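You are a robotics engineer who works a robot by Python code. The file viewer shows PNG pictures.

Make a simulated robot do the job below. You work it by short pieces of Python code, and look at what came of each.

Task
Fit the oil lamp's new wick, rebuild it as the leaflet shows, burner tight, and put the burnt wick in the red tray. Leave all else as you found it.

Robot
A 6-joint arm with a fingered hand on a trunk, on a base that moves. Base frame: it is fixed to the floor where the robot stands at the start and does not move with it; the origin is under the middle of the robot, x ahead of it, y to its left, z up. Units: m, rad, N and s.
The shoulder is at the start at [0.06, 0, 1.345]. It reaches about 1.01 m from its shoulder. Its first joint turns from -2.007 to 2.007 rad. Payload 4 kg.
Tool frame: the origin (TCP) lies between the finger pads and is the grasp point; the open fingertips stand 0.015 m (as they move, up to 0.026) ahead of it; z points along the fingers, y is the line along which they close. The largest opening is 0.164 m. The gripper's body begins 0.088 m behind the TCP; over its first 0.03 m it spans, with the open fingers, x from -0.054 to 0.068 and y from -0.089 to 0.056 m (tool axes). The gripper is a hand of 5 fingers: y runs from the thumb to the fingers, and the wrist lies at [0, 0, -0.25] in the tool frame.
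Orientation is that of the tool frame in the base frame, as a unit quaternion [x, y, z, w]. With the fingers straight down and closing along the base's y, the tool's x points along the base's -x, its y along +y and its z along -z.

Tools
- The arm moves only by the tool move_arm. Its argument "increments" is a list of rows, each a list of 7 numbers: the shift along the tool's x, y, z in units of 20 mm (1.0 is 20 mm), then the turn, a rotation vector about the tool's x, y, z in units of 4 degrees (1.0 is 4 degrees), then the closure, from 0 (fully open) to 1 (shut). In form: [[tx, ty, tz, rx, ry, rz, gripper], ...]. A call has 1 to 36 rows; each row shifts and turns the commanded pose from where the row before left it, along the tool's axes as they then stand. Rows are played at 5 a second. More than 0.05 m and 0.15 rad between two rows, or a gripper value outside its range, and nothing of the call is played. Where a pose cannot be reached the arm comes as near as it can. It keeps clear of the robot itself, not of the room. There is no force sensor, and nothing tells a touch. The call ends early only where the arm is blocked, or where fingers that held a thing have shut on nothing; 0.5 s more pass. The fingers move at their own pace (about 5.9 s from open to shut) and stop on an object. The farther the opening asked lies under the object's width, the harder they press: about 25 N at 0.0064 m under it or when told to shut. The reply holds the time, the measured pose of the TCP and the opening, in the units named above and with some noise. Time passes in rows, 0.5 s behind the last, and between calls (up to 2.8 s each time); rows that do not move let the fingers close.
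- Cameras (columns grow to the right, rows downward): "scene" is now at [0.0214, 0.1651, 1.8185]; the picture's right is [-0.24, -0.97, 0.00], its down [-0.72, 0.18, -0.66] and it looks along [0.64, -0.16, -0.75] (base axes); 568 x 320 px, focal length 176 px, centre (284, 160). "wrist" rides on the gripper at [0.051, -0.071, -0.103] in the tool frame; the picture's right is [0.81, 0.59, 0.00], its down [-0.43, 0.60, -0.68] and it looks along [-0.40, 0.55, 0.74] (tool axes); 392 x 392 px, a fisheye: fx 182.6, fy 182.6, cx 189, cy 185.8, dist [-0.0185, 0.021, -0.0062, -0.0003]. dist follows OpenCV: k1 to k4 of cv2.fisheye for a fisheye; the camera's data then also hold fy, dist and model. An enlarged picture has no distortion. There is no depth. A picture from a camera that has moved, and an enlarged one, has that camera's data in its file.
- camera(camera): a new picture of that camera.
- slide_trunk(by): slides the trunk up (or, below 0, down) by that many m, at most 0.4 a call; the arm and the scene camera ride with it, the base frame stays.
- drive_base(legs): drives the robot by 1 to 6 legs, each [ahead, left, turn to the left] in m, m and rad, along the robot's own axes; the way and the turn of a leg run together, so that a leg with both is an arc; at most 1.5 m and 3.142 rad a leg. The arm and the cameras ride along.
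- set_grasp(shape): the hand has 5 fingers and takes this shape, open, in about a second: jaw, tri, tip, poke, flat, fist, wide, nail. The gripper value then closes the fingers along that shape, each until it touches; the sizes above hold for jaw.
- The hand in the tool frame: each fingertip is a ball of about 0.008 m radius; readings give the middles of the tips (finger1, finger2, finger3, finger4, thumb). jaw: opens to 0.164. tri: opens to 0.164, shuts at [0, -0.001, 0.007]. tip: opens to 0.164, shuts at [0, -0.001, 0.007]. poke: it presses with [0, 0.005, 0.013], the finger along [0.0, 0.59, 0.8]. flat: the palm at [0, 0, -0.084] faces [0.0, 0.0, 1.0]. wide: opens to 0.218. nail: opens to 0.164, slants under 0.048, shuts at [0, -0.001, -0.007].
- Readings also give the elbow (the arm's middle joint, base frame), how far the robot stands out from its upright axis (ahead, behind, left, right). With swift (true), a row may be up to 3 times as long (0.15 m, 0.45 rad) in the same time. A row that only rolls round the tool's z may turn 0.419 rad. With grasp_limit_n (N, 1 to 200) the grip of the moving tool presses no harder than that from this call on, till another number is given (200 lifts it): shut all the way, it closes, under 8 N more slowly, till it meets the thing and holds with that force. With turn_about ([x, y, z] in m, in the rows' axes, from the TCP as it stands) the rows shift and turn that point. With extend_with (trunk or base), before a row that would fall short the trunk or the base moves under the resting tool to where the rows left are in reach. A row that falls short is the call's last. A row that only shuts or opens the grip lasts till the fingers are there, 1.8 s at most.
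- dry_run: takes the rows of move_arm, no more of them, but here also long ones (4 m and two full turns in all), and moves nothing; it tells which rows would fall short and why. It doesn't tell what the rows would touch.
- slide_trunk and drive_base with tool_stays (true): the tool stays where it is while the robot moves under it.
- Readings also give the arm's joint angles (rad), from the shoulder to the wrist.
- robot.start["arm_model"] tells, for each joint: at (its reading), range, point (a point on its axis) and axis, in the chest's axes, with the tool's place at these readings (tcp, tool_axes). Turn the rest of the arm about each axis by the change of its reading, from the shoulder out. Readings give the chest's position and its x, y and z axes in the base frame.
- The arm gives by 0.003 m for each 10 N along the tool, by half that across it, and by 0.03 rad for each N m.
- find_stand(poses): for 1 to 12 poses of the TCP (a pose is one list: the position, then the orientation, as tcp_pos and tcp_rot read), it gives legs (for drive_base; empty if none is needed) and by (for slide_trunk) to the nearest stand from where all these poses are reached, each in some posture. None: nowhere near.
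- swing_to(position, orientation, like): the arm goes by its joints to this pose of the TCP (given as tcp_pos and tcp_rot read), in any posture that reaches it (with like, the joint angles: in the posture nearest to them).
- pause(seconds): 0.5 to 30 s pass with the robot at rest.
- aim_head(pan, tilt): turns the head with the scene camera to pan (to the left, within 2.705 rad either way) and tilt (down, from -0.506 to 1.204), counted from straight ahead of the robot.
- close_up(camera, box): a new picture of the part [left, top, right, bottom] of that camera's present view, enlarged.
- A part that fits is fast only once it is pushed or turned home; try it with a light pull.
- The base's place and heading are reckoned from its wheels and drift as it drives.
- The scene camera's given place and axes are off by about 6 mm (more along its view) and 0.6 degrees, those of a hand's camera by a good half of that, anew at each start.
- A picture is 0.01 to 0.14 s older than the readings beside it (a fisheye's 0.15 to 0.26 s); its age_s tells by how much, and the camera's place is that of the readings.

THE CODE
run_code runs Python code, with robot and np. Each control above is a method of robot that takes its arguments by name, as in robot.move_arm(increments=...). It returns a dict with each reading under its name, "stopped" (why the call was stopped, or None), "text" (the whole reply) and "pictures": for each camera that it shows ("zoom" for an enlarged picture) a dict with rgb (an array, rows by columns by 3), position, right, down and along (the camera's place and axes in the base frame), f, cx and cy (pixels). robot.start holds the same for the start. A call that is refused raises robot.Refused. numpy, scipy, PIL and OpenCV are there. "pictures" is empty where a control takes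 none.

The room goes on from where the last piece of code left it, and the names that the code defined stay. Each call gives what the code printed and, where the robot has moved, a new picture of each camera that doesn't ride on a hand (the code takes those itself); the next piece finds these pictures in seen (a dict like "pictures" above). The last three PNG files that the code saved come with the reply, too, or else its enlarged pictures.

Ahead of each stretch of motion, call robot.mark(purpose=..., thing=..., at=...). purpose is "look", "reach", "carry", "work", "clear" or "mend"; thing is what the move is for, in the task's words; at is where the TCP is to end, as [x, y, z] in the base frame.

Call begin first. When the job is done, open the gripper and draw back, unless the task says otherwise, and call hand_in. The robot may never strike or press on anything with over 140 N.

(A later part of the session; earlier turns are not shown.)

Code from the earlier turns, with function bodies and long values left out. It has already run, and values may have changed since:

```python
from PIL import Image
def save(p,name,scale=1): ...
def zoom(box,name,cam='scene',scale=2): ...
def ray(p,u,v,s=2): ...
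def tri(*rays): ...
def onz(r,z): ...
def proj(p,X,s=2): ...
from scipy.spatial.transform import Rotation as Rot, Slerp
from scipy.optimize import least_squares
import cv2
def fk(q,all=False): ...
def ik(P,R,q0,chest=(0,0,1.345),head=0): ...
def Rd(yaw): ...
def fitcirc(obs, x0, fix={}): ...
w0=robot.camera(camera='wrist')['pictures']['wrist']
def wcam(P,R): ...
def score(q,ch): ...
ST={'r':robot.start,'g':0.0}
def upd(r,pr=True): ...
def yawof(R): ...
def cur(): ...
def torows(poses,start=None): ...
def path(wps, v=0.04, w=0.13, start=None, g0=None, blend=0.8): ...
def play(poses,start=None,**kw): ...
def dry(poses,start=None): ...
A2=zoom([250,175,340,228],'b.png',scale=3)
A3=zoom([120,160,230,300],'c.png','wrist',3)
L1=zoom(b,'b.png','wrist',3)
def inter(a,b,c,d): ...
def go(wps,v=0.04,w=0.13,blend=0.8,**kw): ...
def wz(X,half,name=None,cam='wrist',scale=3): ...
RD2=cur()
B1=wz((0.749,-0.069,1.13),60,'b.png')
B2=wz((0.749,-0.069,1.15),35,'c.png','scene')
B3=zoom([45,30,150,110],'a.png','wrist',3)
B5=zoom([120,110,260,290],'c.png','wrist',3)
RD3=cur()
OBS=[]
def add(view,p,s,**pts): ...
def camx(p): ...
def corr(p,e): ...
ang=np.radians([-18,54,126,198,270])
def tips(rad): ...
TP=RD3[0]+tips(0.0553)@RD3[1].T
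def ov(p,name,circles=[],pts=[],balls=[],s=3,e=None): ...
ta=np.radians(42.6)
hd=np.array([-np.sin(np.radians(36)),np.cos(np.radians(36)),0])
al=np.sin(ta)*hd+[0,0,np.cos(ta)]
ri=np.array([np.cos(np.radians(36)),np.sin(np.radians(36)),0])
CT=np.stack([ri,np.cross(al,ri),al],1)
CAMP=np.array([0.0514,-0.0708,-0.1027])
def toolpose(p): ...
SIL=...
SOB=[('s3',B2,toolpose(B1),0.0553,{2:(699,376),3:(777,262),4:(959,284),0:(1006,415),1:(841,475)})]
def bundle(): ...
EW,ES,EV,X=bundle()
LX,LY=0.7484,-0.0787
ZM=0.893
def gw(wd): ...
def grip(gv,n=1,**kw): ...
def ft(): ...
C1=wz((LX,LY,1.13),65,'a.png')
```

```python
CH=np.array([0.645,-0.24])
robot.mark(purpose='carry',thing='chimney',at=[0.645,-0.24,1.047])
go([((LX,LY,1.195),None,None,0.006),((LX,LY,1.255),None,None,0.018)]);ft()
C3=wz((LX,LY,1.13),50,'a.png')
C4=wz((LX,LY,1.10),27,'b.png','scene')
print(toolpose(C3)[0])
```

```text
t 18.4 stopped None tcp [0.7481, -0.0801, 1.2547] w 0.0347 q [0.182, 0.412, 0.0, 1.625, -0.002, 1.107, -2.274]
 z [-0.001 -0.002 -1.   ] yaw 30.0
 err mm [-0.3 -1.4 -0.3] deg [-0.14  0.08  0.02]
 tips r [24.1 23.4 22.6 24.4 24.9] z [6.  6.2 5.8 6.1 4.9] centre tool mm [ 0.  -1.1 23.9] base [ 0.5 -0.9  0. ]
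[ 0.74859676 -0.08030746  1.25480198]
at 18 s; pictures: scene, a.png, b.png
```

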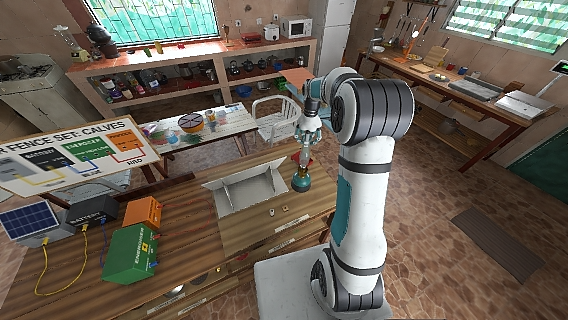

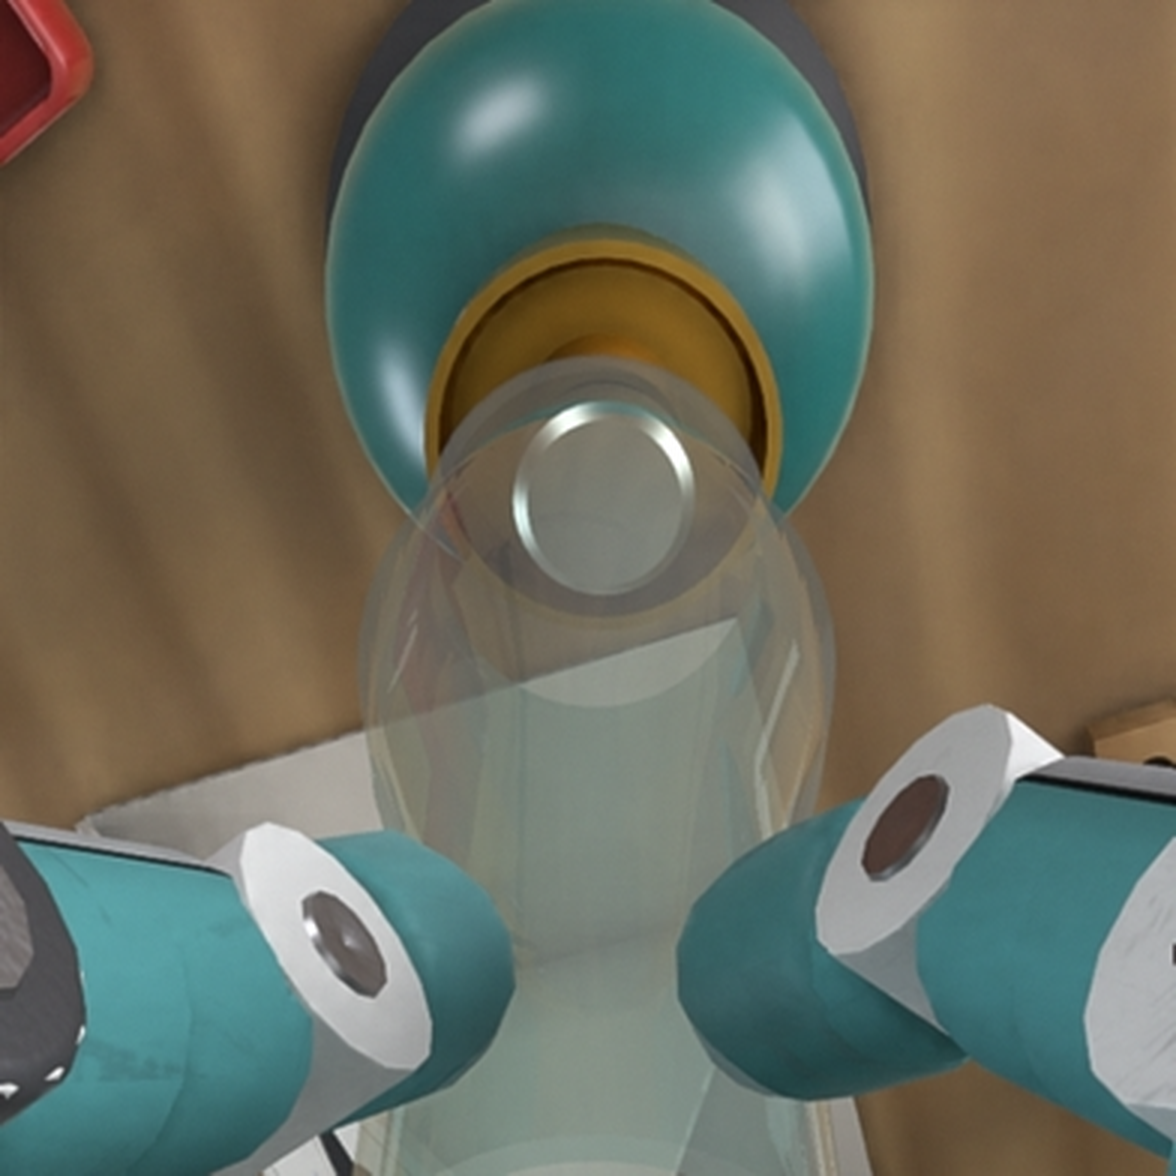

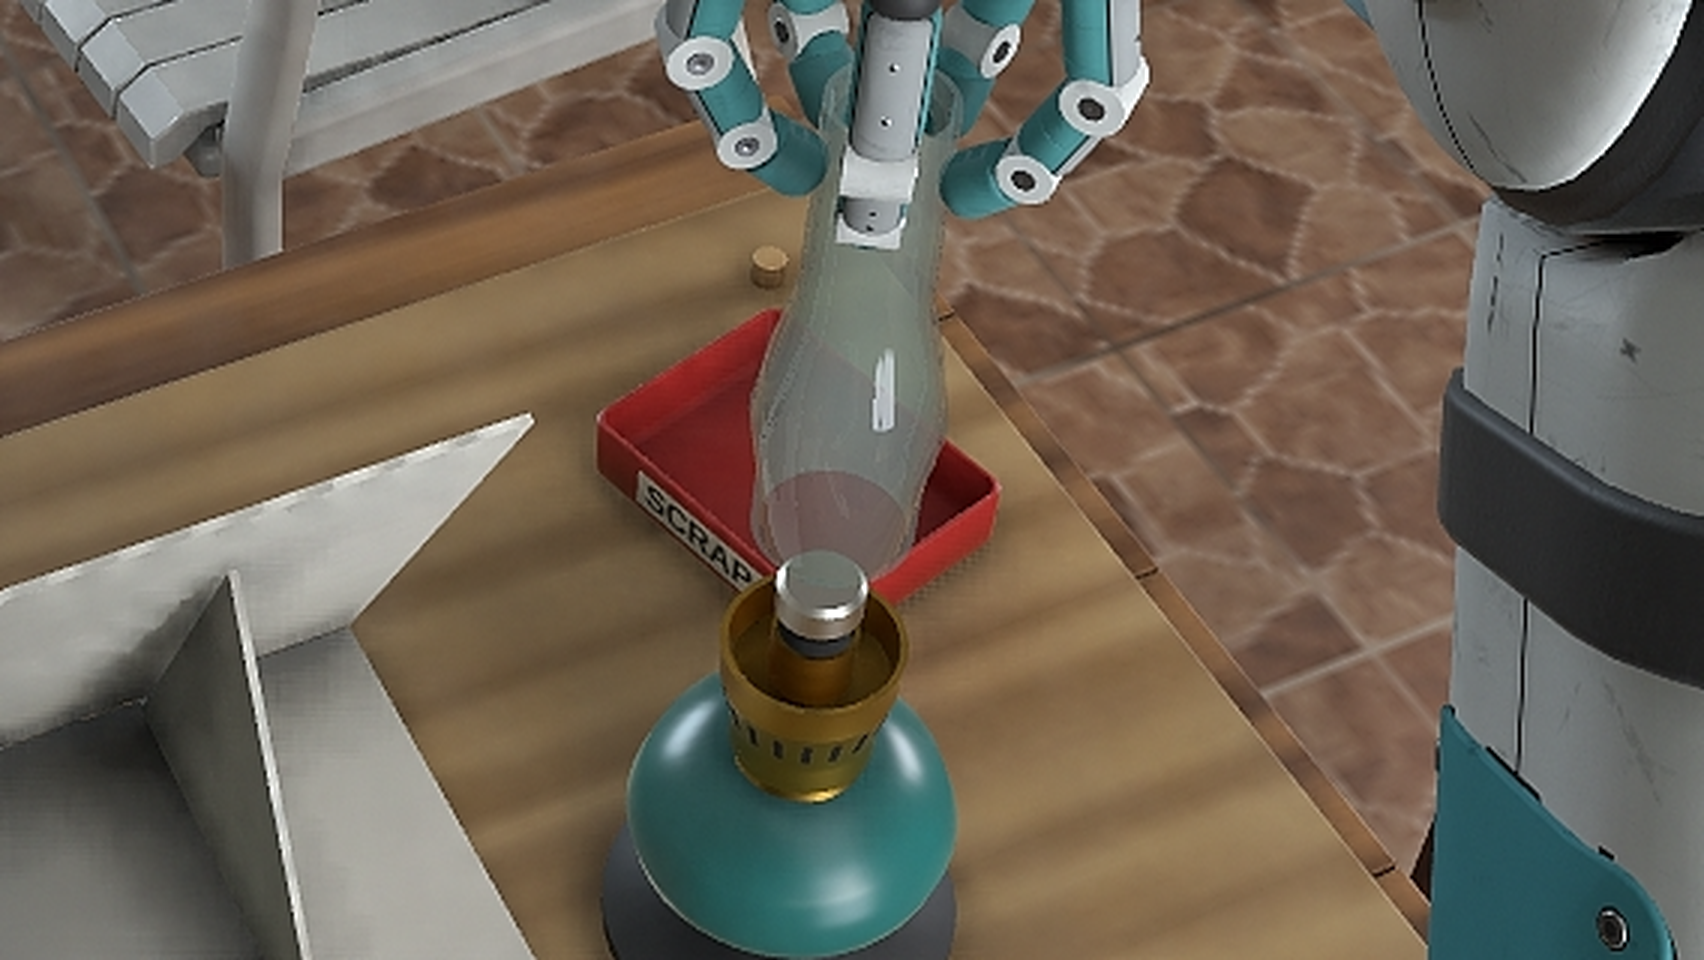

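```python
cw=lambda p:corr(p,EW);cs=lambda p:corr(p,ES)
print('chim bottom',fitcirc([(cw(C3),3,[(601,355),(601,707),(520,378),(685,380),(455,440),(748,445),(525,687),(680,685)]),(cs(C4),3,[(836,468),(756,530),(917,535),(872,584),(780,570)])],[LX,LY,1.1,0.023]))
print('rim',fitcirc([(cw(C3),3,[(424,435),(783,435),(603,617),(603,247)]),(cs(C4),3,[(720,638),(909,645),(814,713),(752,694),(880,693)])],[LX,LY,1.04,0.03]))
print('spr',tri(ray(cw(C3),604,505,3),ray(cs(C4),822,583,3),ray(cw(C1),605,448,3)))
print('mat edge',onz(ray(cs(A2),1458,0,3),ZM),onz(ray(cs(A2),1700,308,3),ZM),onz(ray(cs(A2),1700,490,3),ZM),onz(ray(cs(A2),1113,760,3),ZM))
print('tray',[tri(ray(cs(C4),*a,3),ray(cw(B3),*b,3)) for a,b in [((598,417),(968,984)),((772,310),(810,810)),((999,488),(960,626))]])
for P,y in (((0.655,-0.24,1.05),30),((0.655,-0.24,1.05),0)): print(ik(P,Rd(y),ST['r']['joint angles'],ST['r']['chest position']))
```

```text
chim bottom (array([ 0.7479, -0.0812,  1.0969,  0.024 ]), 0.0008)
rim (array([ 0.7476, -0.079 ,  1.0432,  0.0291]), 0.002)
spr (array([ 0.7471, -0.0784,  1.0729]), [0.0008, 0.0001, 0.0007])
mat edge [ 0.7724 -0.2761  0.893 ] [ 0.6336 -0.3022  0.893 ] [ 0.572  -0.2714  0.893 ] [ 0.5326 -0.0589  0.893 ]
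tray [(array([ 0.9611, -0.0721,  0.9257]), [0.0015, 0.0015]), (array([ 1.0059, -0.1581,  0.9199]), [0.0019, 0.0019]), (array([ 0.8934, -0.2113,  0.9219]), [0.0002, 0.0002])]
(array([ 0.528,  0.665,  0.   ,  1.829, -0.   ,  0.648, -2.622]), 0.0)
(array([ 0.528,  0.665,  0.   ,  1.829, -0.   ,  0.648, -2.098]), 0.0)
at 18 s; pictures: none, as the robot has not moved
```

```python
CH=np.array([0.655,-0.233])
robot.mark(purpose='carry',thing='chimney',at=[0.655,-0.233,1.051])
go([((0.70,-0.16,1.255),None,None),((*CH,1.17),None,None),((*CH,1.068),None,None,0.03),((*CH,1.051),None,None,0.006)],v=0.035);ft()
D1=wz((*CH,0.93),50,'a.png')
D2=wz((*CH,0.97),35,'b.png','scene')
print(toolpose(D1)[0])
```

```text
t 22.4 stopped None tcp [0.6563, -0.2339, 1.0507] w 0.0347 q [0.51, 0.654, 0.0, 1.841, -0.003, 0.644, -2.602]
 z [-0.002 -0.001 -1.   ] yaw 30.0
 err mm [ 1.3 -0.9 -0.3] deg [-0.03  0.11  0.02]
 tips r [24.1 23.4 22.3 23.8 24.9] z [6.  6.2 5.6 6.1 4.9] centre tool mm [ 0.4 -1.1 23.7] base [ 0.2 -1.1  0. ]
[ 0.65624557 -0.23391999  1.05068553]
at 22 s; pictures: scene, a.png, b.png
```

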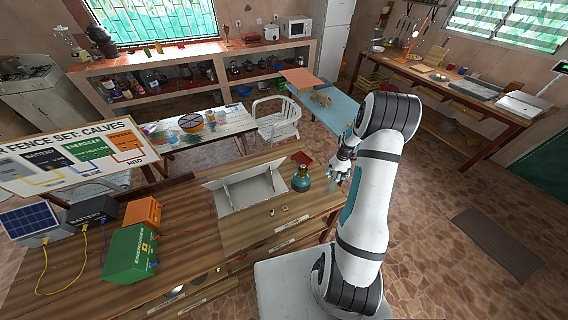

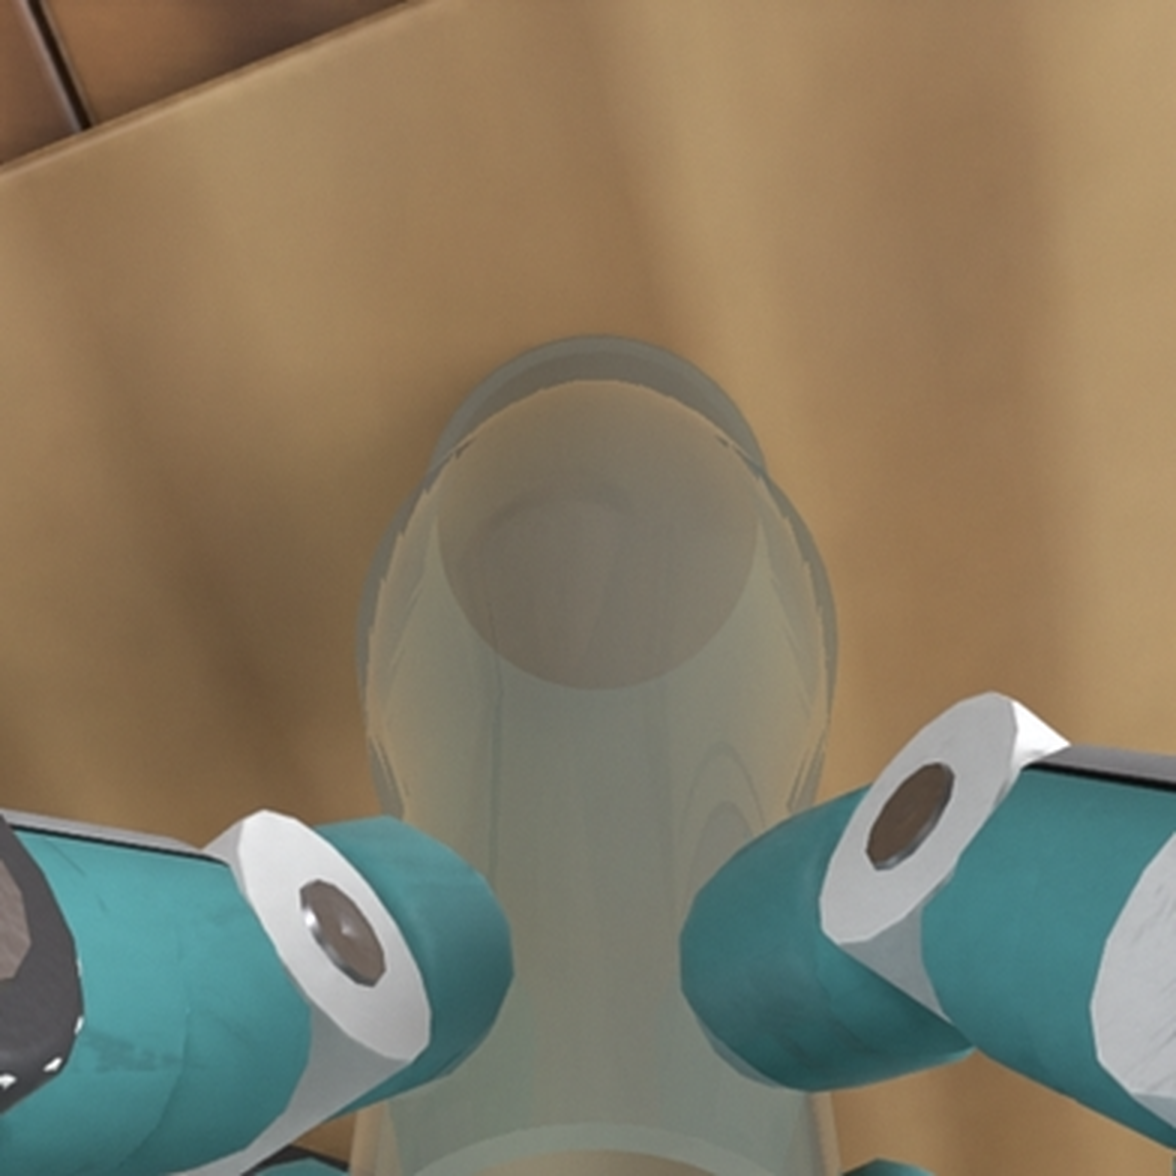

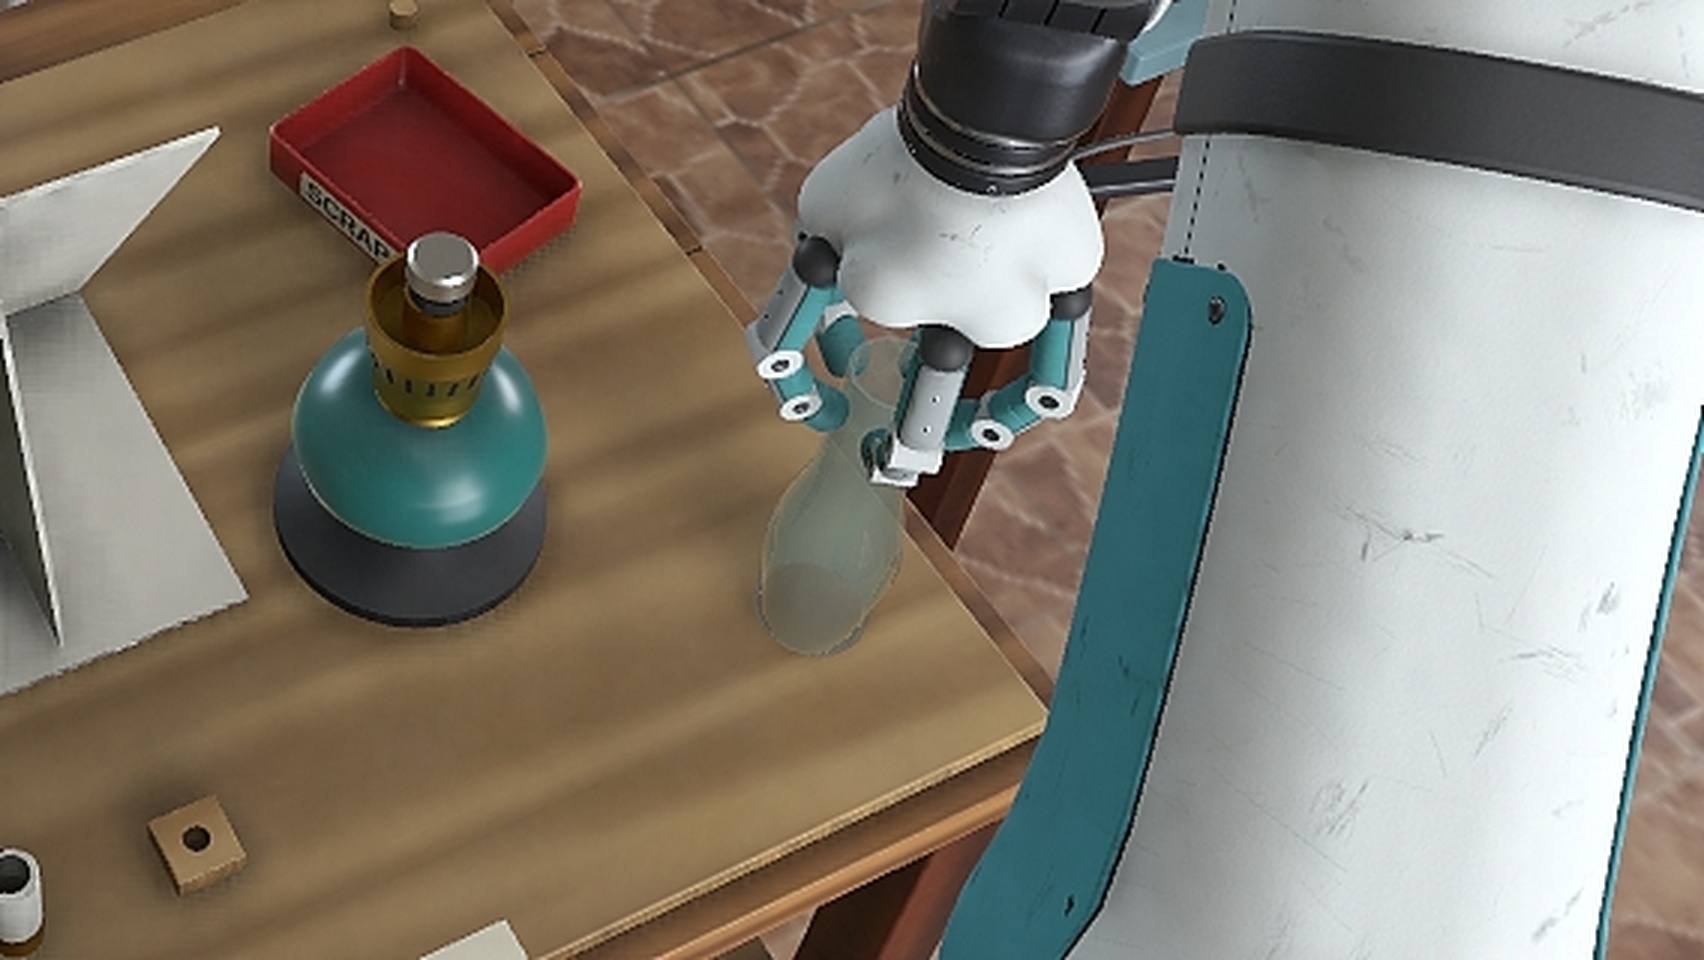

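```python
print('mat',tri(ray(cw(D1),88,138,3),ray(cs(A2),1563,131,3)))
print('chim bottom',fitcirc([(cw(D1),3,[(597,334),(500,365),(700,368),(440,445),(757,447)]),(cs(D2),3,[(755,603),(818,657),(866,618),(775,640),(850,646)])],[*CH,0.893,0.024]))
def tdir(p,u,v,s=3): return np.array([((u+.5)/s-.5-p['cx'])/p['f'],((v+.5)/s-.5-p['cy'])/p['f']]).round(4)
print(tdir(C3,601,355),tdir(D1,597,334),tdir(C3,601,707),tdir(D1,597,689),tdir(C3,600,1136),tdir(D1,597,1123))
```

```text
mat (array([ 0.7122, -0.2885,  0.8921]), [0.0012, 0.0012])
chim bottom (array([ 0.6558, -0.2351,  0.8919,  0.0243]), 0.0009)
[ 0.0073 -0.5758] [ 0.005  -0.5797] [ 0.0073 -0.371 ] [ 0.005  -0.3744] [ 0.0067 -0.1214] [ 0.005  -0.1234]
at 22 s; pictures: none, as the robot has not moved
```

```python
robot.mark(purpose='clear',thing='chimney',at=[0.655,-0.233,1.11])
go([((*CH,1.0505),None,None)],blend=0) if False else None
r=robot.move_arm(increments=[[0,0,0,0,0,0,gw(0.052)]]);upd(r);ST['g']=gw(0.052);ft()
D3=wz((*CH,1.0),65,'a.png')
LX,LY=0.7478,-0.0786
robot.mark(purpose='reach',thing='flame spreader',at=[LX,LY,1.0725])
if r['grip_width']>0.048:
    go([((*CH,1.115),None,None,0.025),((LX,LY,1.115),Rd(-20),gw(0.046)),((LX,LY,1.0728),None,None,0.015)],v=0.035);ft()
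    E1=wz((LX,LY,1.06),55,'b.png')
    E2=wz((0.71,-0.13,1.03),35,'c.png','scene')
    print(toolpose(E1)[0])
```

```text
t 23.8 stopped None tcp [0.6563, -0.2338, 1.0509] w 0.052 q [0.51, 0.654, 0.0, 1.841, -0.003, 0.644, -2.602]
 z [-0.002 -0.001 -1.   ] yaw 30.0
 tips r [33.2 34.1 33.4 33.9 34.2] z [5.9 6.1 7.7 5.8 6.9] centre tool mm [-0.1 -0.1 33.8] base [ 0.1 -0.   0. ]
t 27.4 stopped None tcp [0.7473, -0.0779, 1.0732] w 0.0467 q [0.183, 0.679, 0.0, 1.719, 0.007, 0.744, -1.412]
 z [ 0.001  0.004 -1.   ] yaw -20.0
 err mm [-0.5  0.7  0.4] deg [ 0.23 -0.04 -0.04]
 tips r [31.8 31.1 30.8 30.5 31.6] z [6.5 6.2 6.3 6.9 7.1] centre tool mm [ 0.6 -0.3 31.2] base [-0.7 -0.1  0. ]
[ 0.74802811 -0.07832819  1.07339265]
at 27 s; pictures: scene, a.png, b.png, c.png
```

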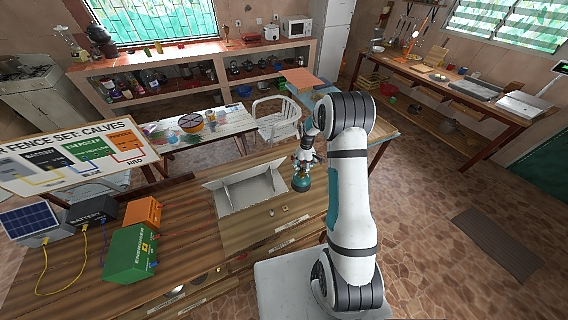

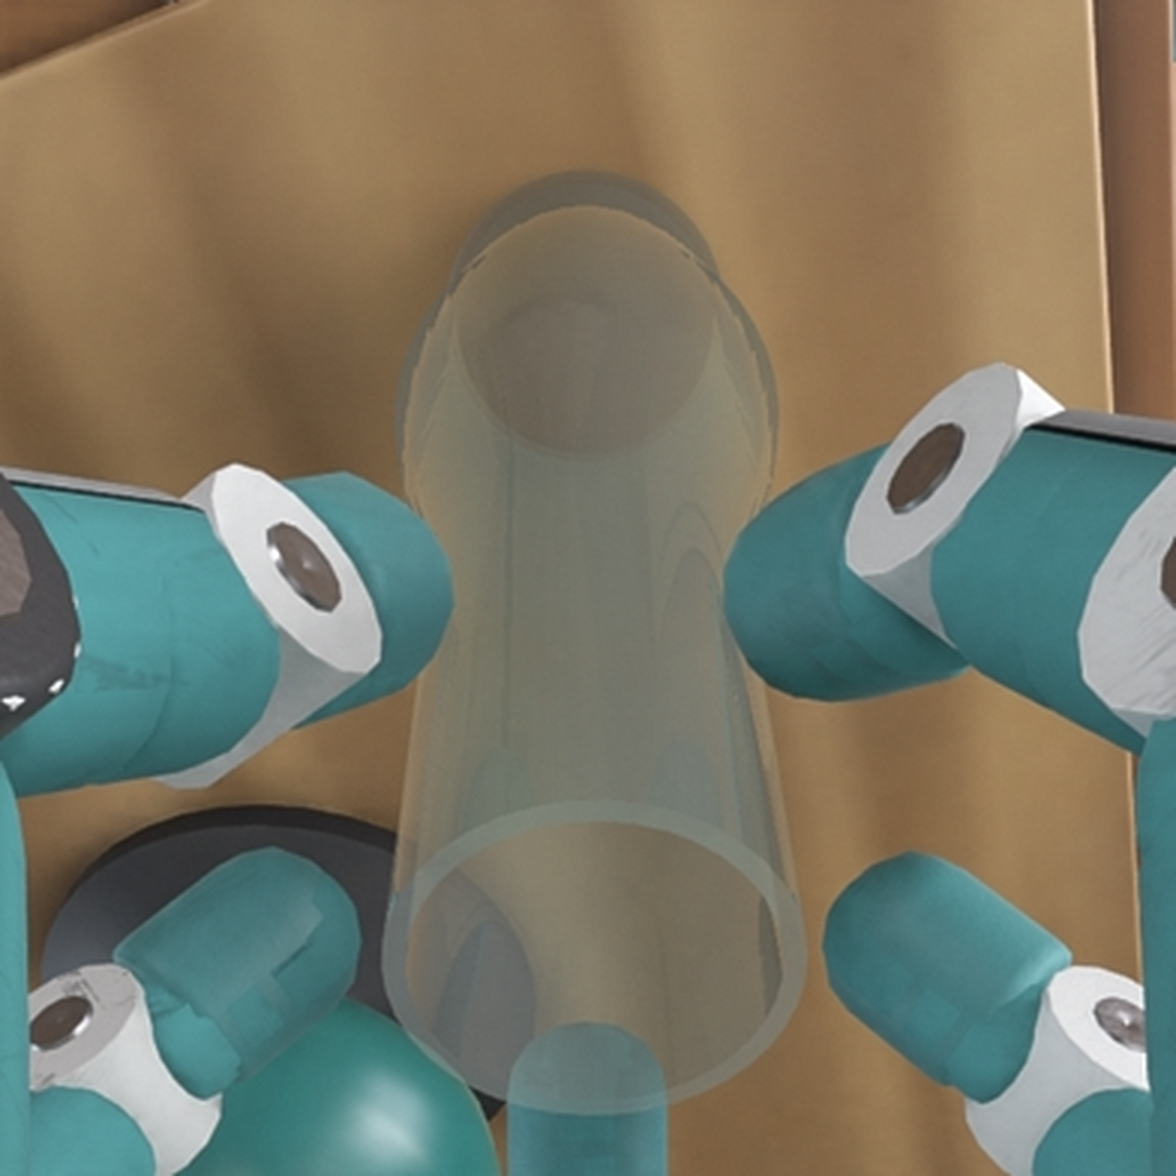

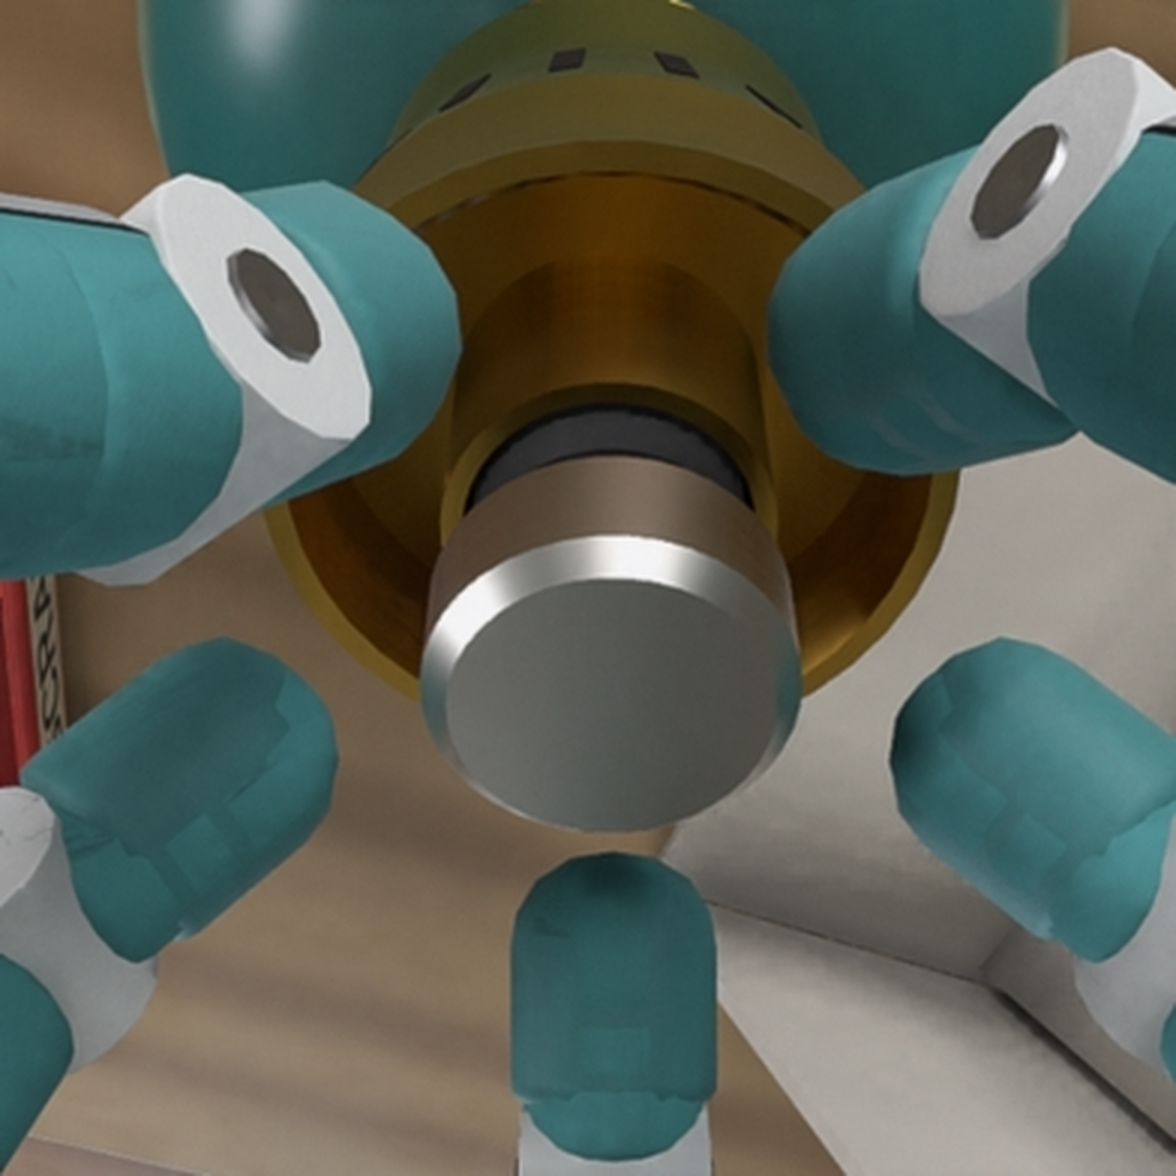

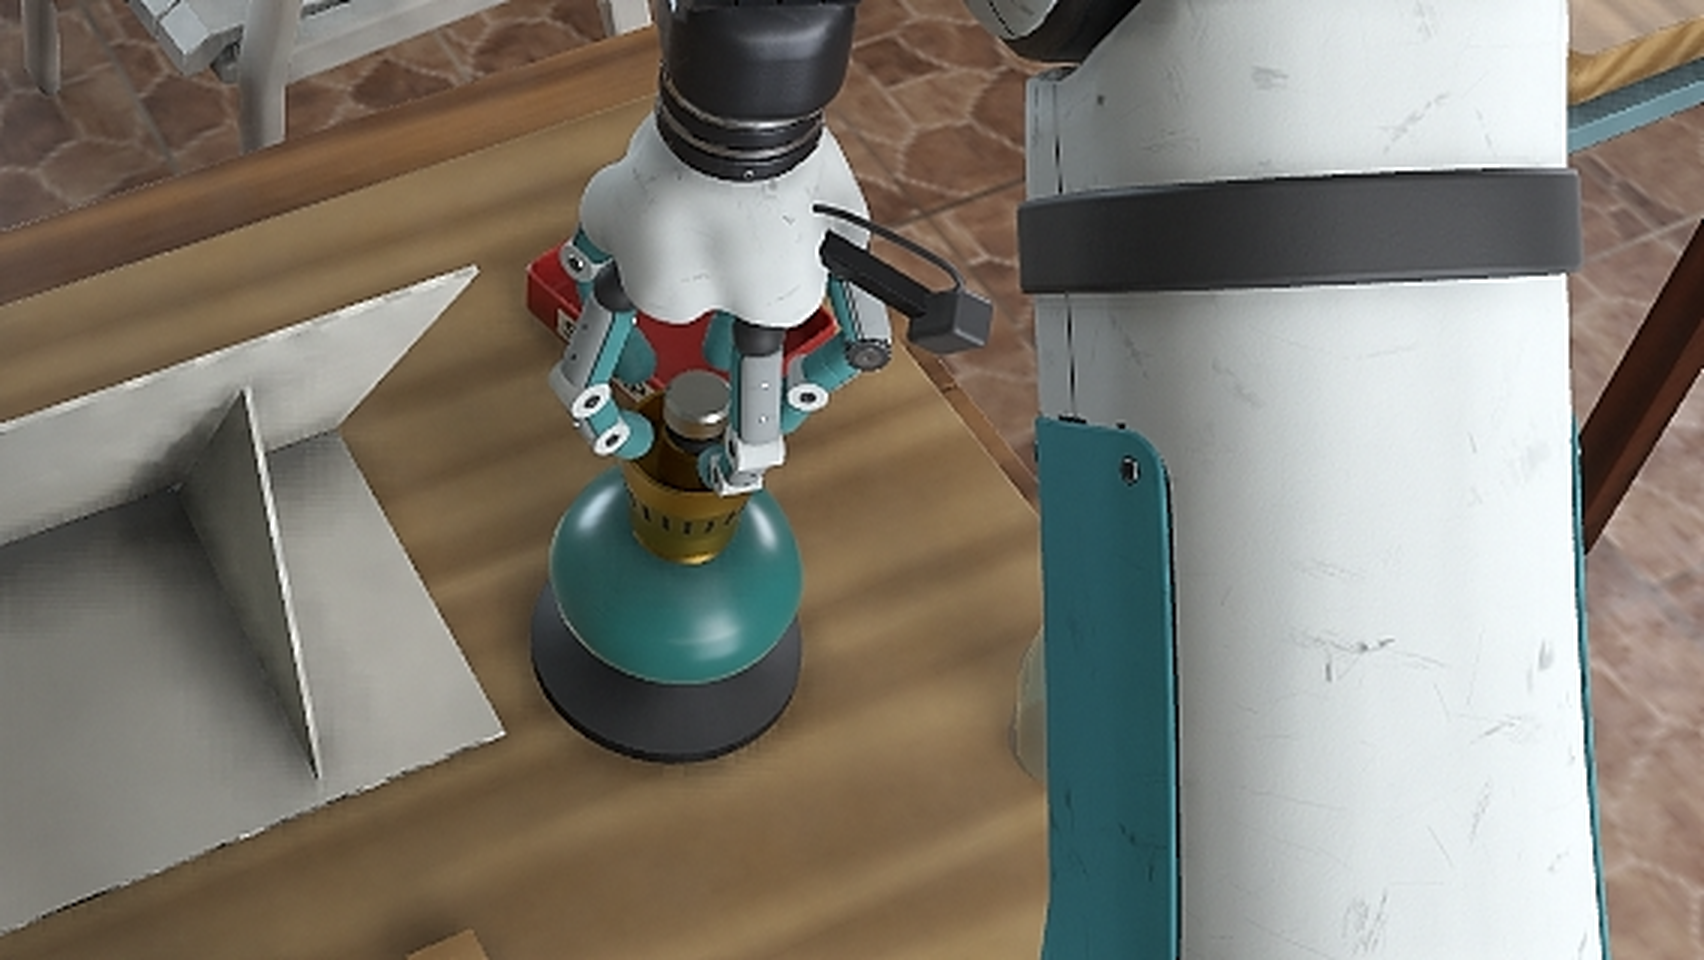

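```python
def nearz(p,u,v,rad,c=None,s=3,far=False):
    c=np.array([LX,LY]) if c is None else np.array(c)
    o,d=ray(p,u,v,s);a=d[:2]@d[:2];b=2*d[:2]@(o[:2]-c);cc=(o[:2]-c)@(o[:2]-c)-rad**2
    t=(-b+(1 if far else -1)*np.sqrt(b*b-4*a*c))/(2*a);return round(float(o[2]+t*d[2]),4)
c,_=fitcirc([(cw(E1),3,[(446,703),(777,703),(611,579),(611,831)])],[LX,LY,1.0727,0.013],{2:1.0727});print(c,_)
print('head',nearz(cw(E1),611,536,0.0145,c[:2]),nearz(cw(E1),611,454,0.0145,c[:2]),'rim',nearz(cw(E1),611,140,0.0298,c[:2]),nearz(cw(E1),611,71,0.0293,c[:2]),'inner',nearz(cw(E1),611,382,0.015,c[:2]))
add('w4',C1,3,spr=(605,448));add('w5',C3,3,spr=(604,505),stNR=(738,618));add('w7',E1,3,spr=(611,703))
if abs(c[0]-LX)<0.002 and abs(c[1]-LY)<0.002:
    grip(1,grasp_limit_n=8)
    E3=wz((LX,LY,1.06),40,'a.png')
    robot.mark(purpose='carry',thing='flame spreader',at=[0.6096,0.0576,0.926])
    go([((LX,LY,1.09),None,None,0.007),((LX,LY,1.115),None,None,0.015)]);ft()
    E4=wz((LX,LY,1.08),40,'b.png')
    E5=wz((LX,LY,1.08),20,'c.png','scene')
```

```text
[ 0.7492 -0.0778  1.0727  0.0121] 0.0001
code23:4: RuntimeWarning: invalid value encountered in sqrt
  t=(-b+(1 if far else -1)*np.sqrt(b*b-4*a*c))/(2*a);return round(float(o[2]+t*d[2]),4)
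Traceback (most recent call last):
  File "code23", line 6, in <module>
    print('head',nearz(cw(E1),611,536,0.0145,c[:2]),nearz(cw(E1),611,454,0.0145,c[:2]),'rim',nearz(cw(E1),611,140,0.0298,c[:2]),nearz(cw(E1),611,71,0.0293,c[:2]),'inner',nearz(cw(E1),611,382,0.015,c[:2]))
                 ~~~~~^^^^^^^^^^^^^^^^^^^^^^^^^^^^^
  File "code23", line 4, in nearz
    t=(-b+(1 if far else -1)*np.sqrt(b*b-4*a*c))/(2*a);return round(float(o[2]+t*d[2]),4)
                                                                    ~~~~~^^^^^^^^^^^^^
TypeError: only length-1 arrays can be converted to Python scalars
at 27 s; pictures: none, as the robot has not moved
```

```python
def nearz(p,u,v,rad,c=None,s=3,far=False):
    c=np.array([LX,LY]) if c is None else np.array(c)
    o,d=ray(p,u,v,s);a=d[:2]@d[:2];b=2*d[:2]@(o[:2]-c);cc=(o[:2]-c)@(o[:2]-c)-rad**2
    t=(-b+(1 if far else -1)*np.sqrt(b*b-4*a*cc))/(2*a);return round(float(o[2]+t*d[2]),4)
print('head',nearz(cw(E1),611,536,0.0140,c[:2]),nearz(cw(E1),611,454,0.0140,c[:2]),'rim',nearz(cw(E1),611,140,0.0298,c[:2]),nearz(cw(E1),611,71,0.0293,c[:2]),'inner',nearz(cw(E1),611,382,0.0145,c[:2]))
add('w4',C1,3,spr=(605,448));add('w5',C3,3,spr=(604,505),stNR=(738,618));add('w7',E1,3,spr=(611,703))
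grip(1,grasp_limit_n=8)
E3=wz((LX,LY,1.06),40,'a.png')
robot.mark(purpose='carry',thing='flame spreader',at=[0.6096,0.0576,0.926])
go([((LX,LY,1.09),None,None,0.007),((LX,LY,1.115),None,None,0.015)]);ft()
E4=wz((LX,LY,1.08),40,'b.png')
E5=wz((LX,LY,1.08),20,'c.png','scene')
```

```text
head 1.0704 1.0598 rim 1.0414 1.0264 inner 1.0503
t 29.1 stopped None tcp [0.7473, -0.078, 1.0732] w 0.0233 q [0.183, 0.679, 0.0, 1.721, 0.007, 0.744, -1.412]
 z [ 0.001  0.004 -1.   ] yaw -20.0
 tips r [18.2 20.7 20.2 19.2 18.5] z [6.4 5.8 5.5 5.8 6. ] centre tool mm [-0.2  1.2 19.4] base [0.6 1.1 0. ]
t 31.2 stopped None tcp [0.7481, -0.0788, 1.1138] w 0.0233 q [0.182, 0.604, 0.0, 1.719, 0.007, 0.819, -1.41]
 z [ 0.001  0.004 -1.   ] yaw -20.0
 err mm [ 0.3 -0.2 -1.2] deg [ 0.23 -0.04 -0.04]
 tips r [18.2 20.7 20.2 19.2 18.5] z [6.4 5.8 5.5 5.8 6. ] centre tool mm [-0.2  1.2 19.4] base [0.6 1.1 0. ]
at 31 s; pictures: scene, a.png, b.png, c.png
```

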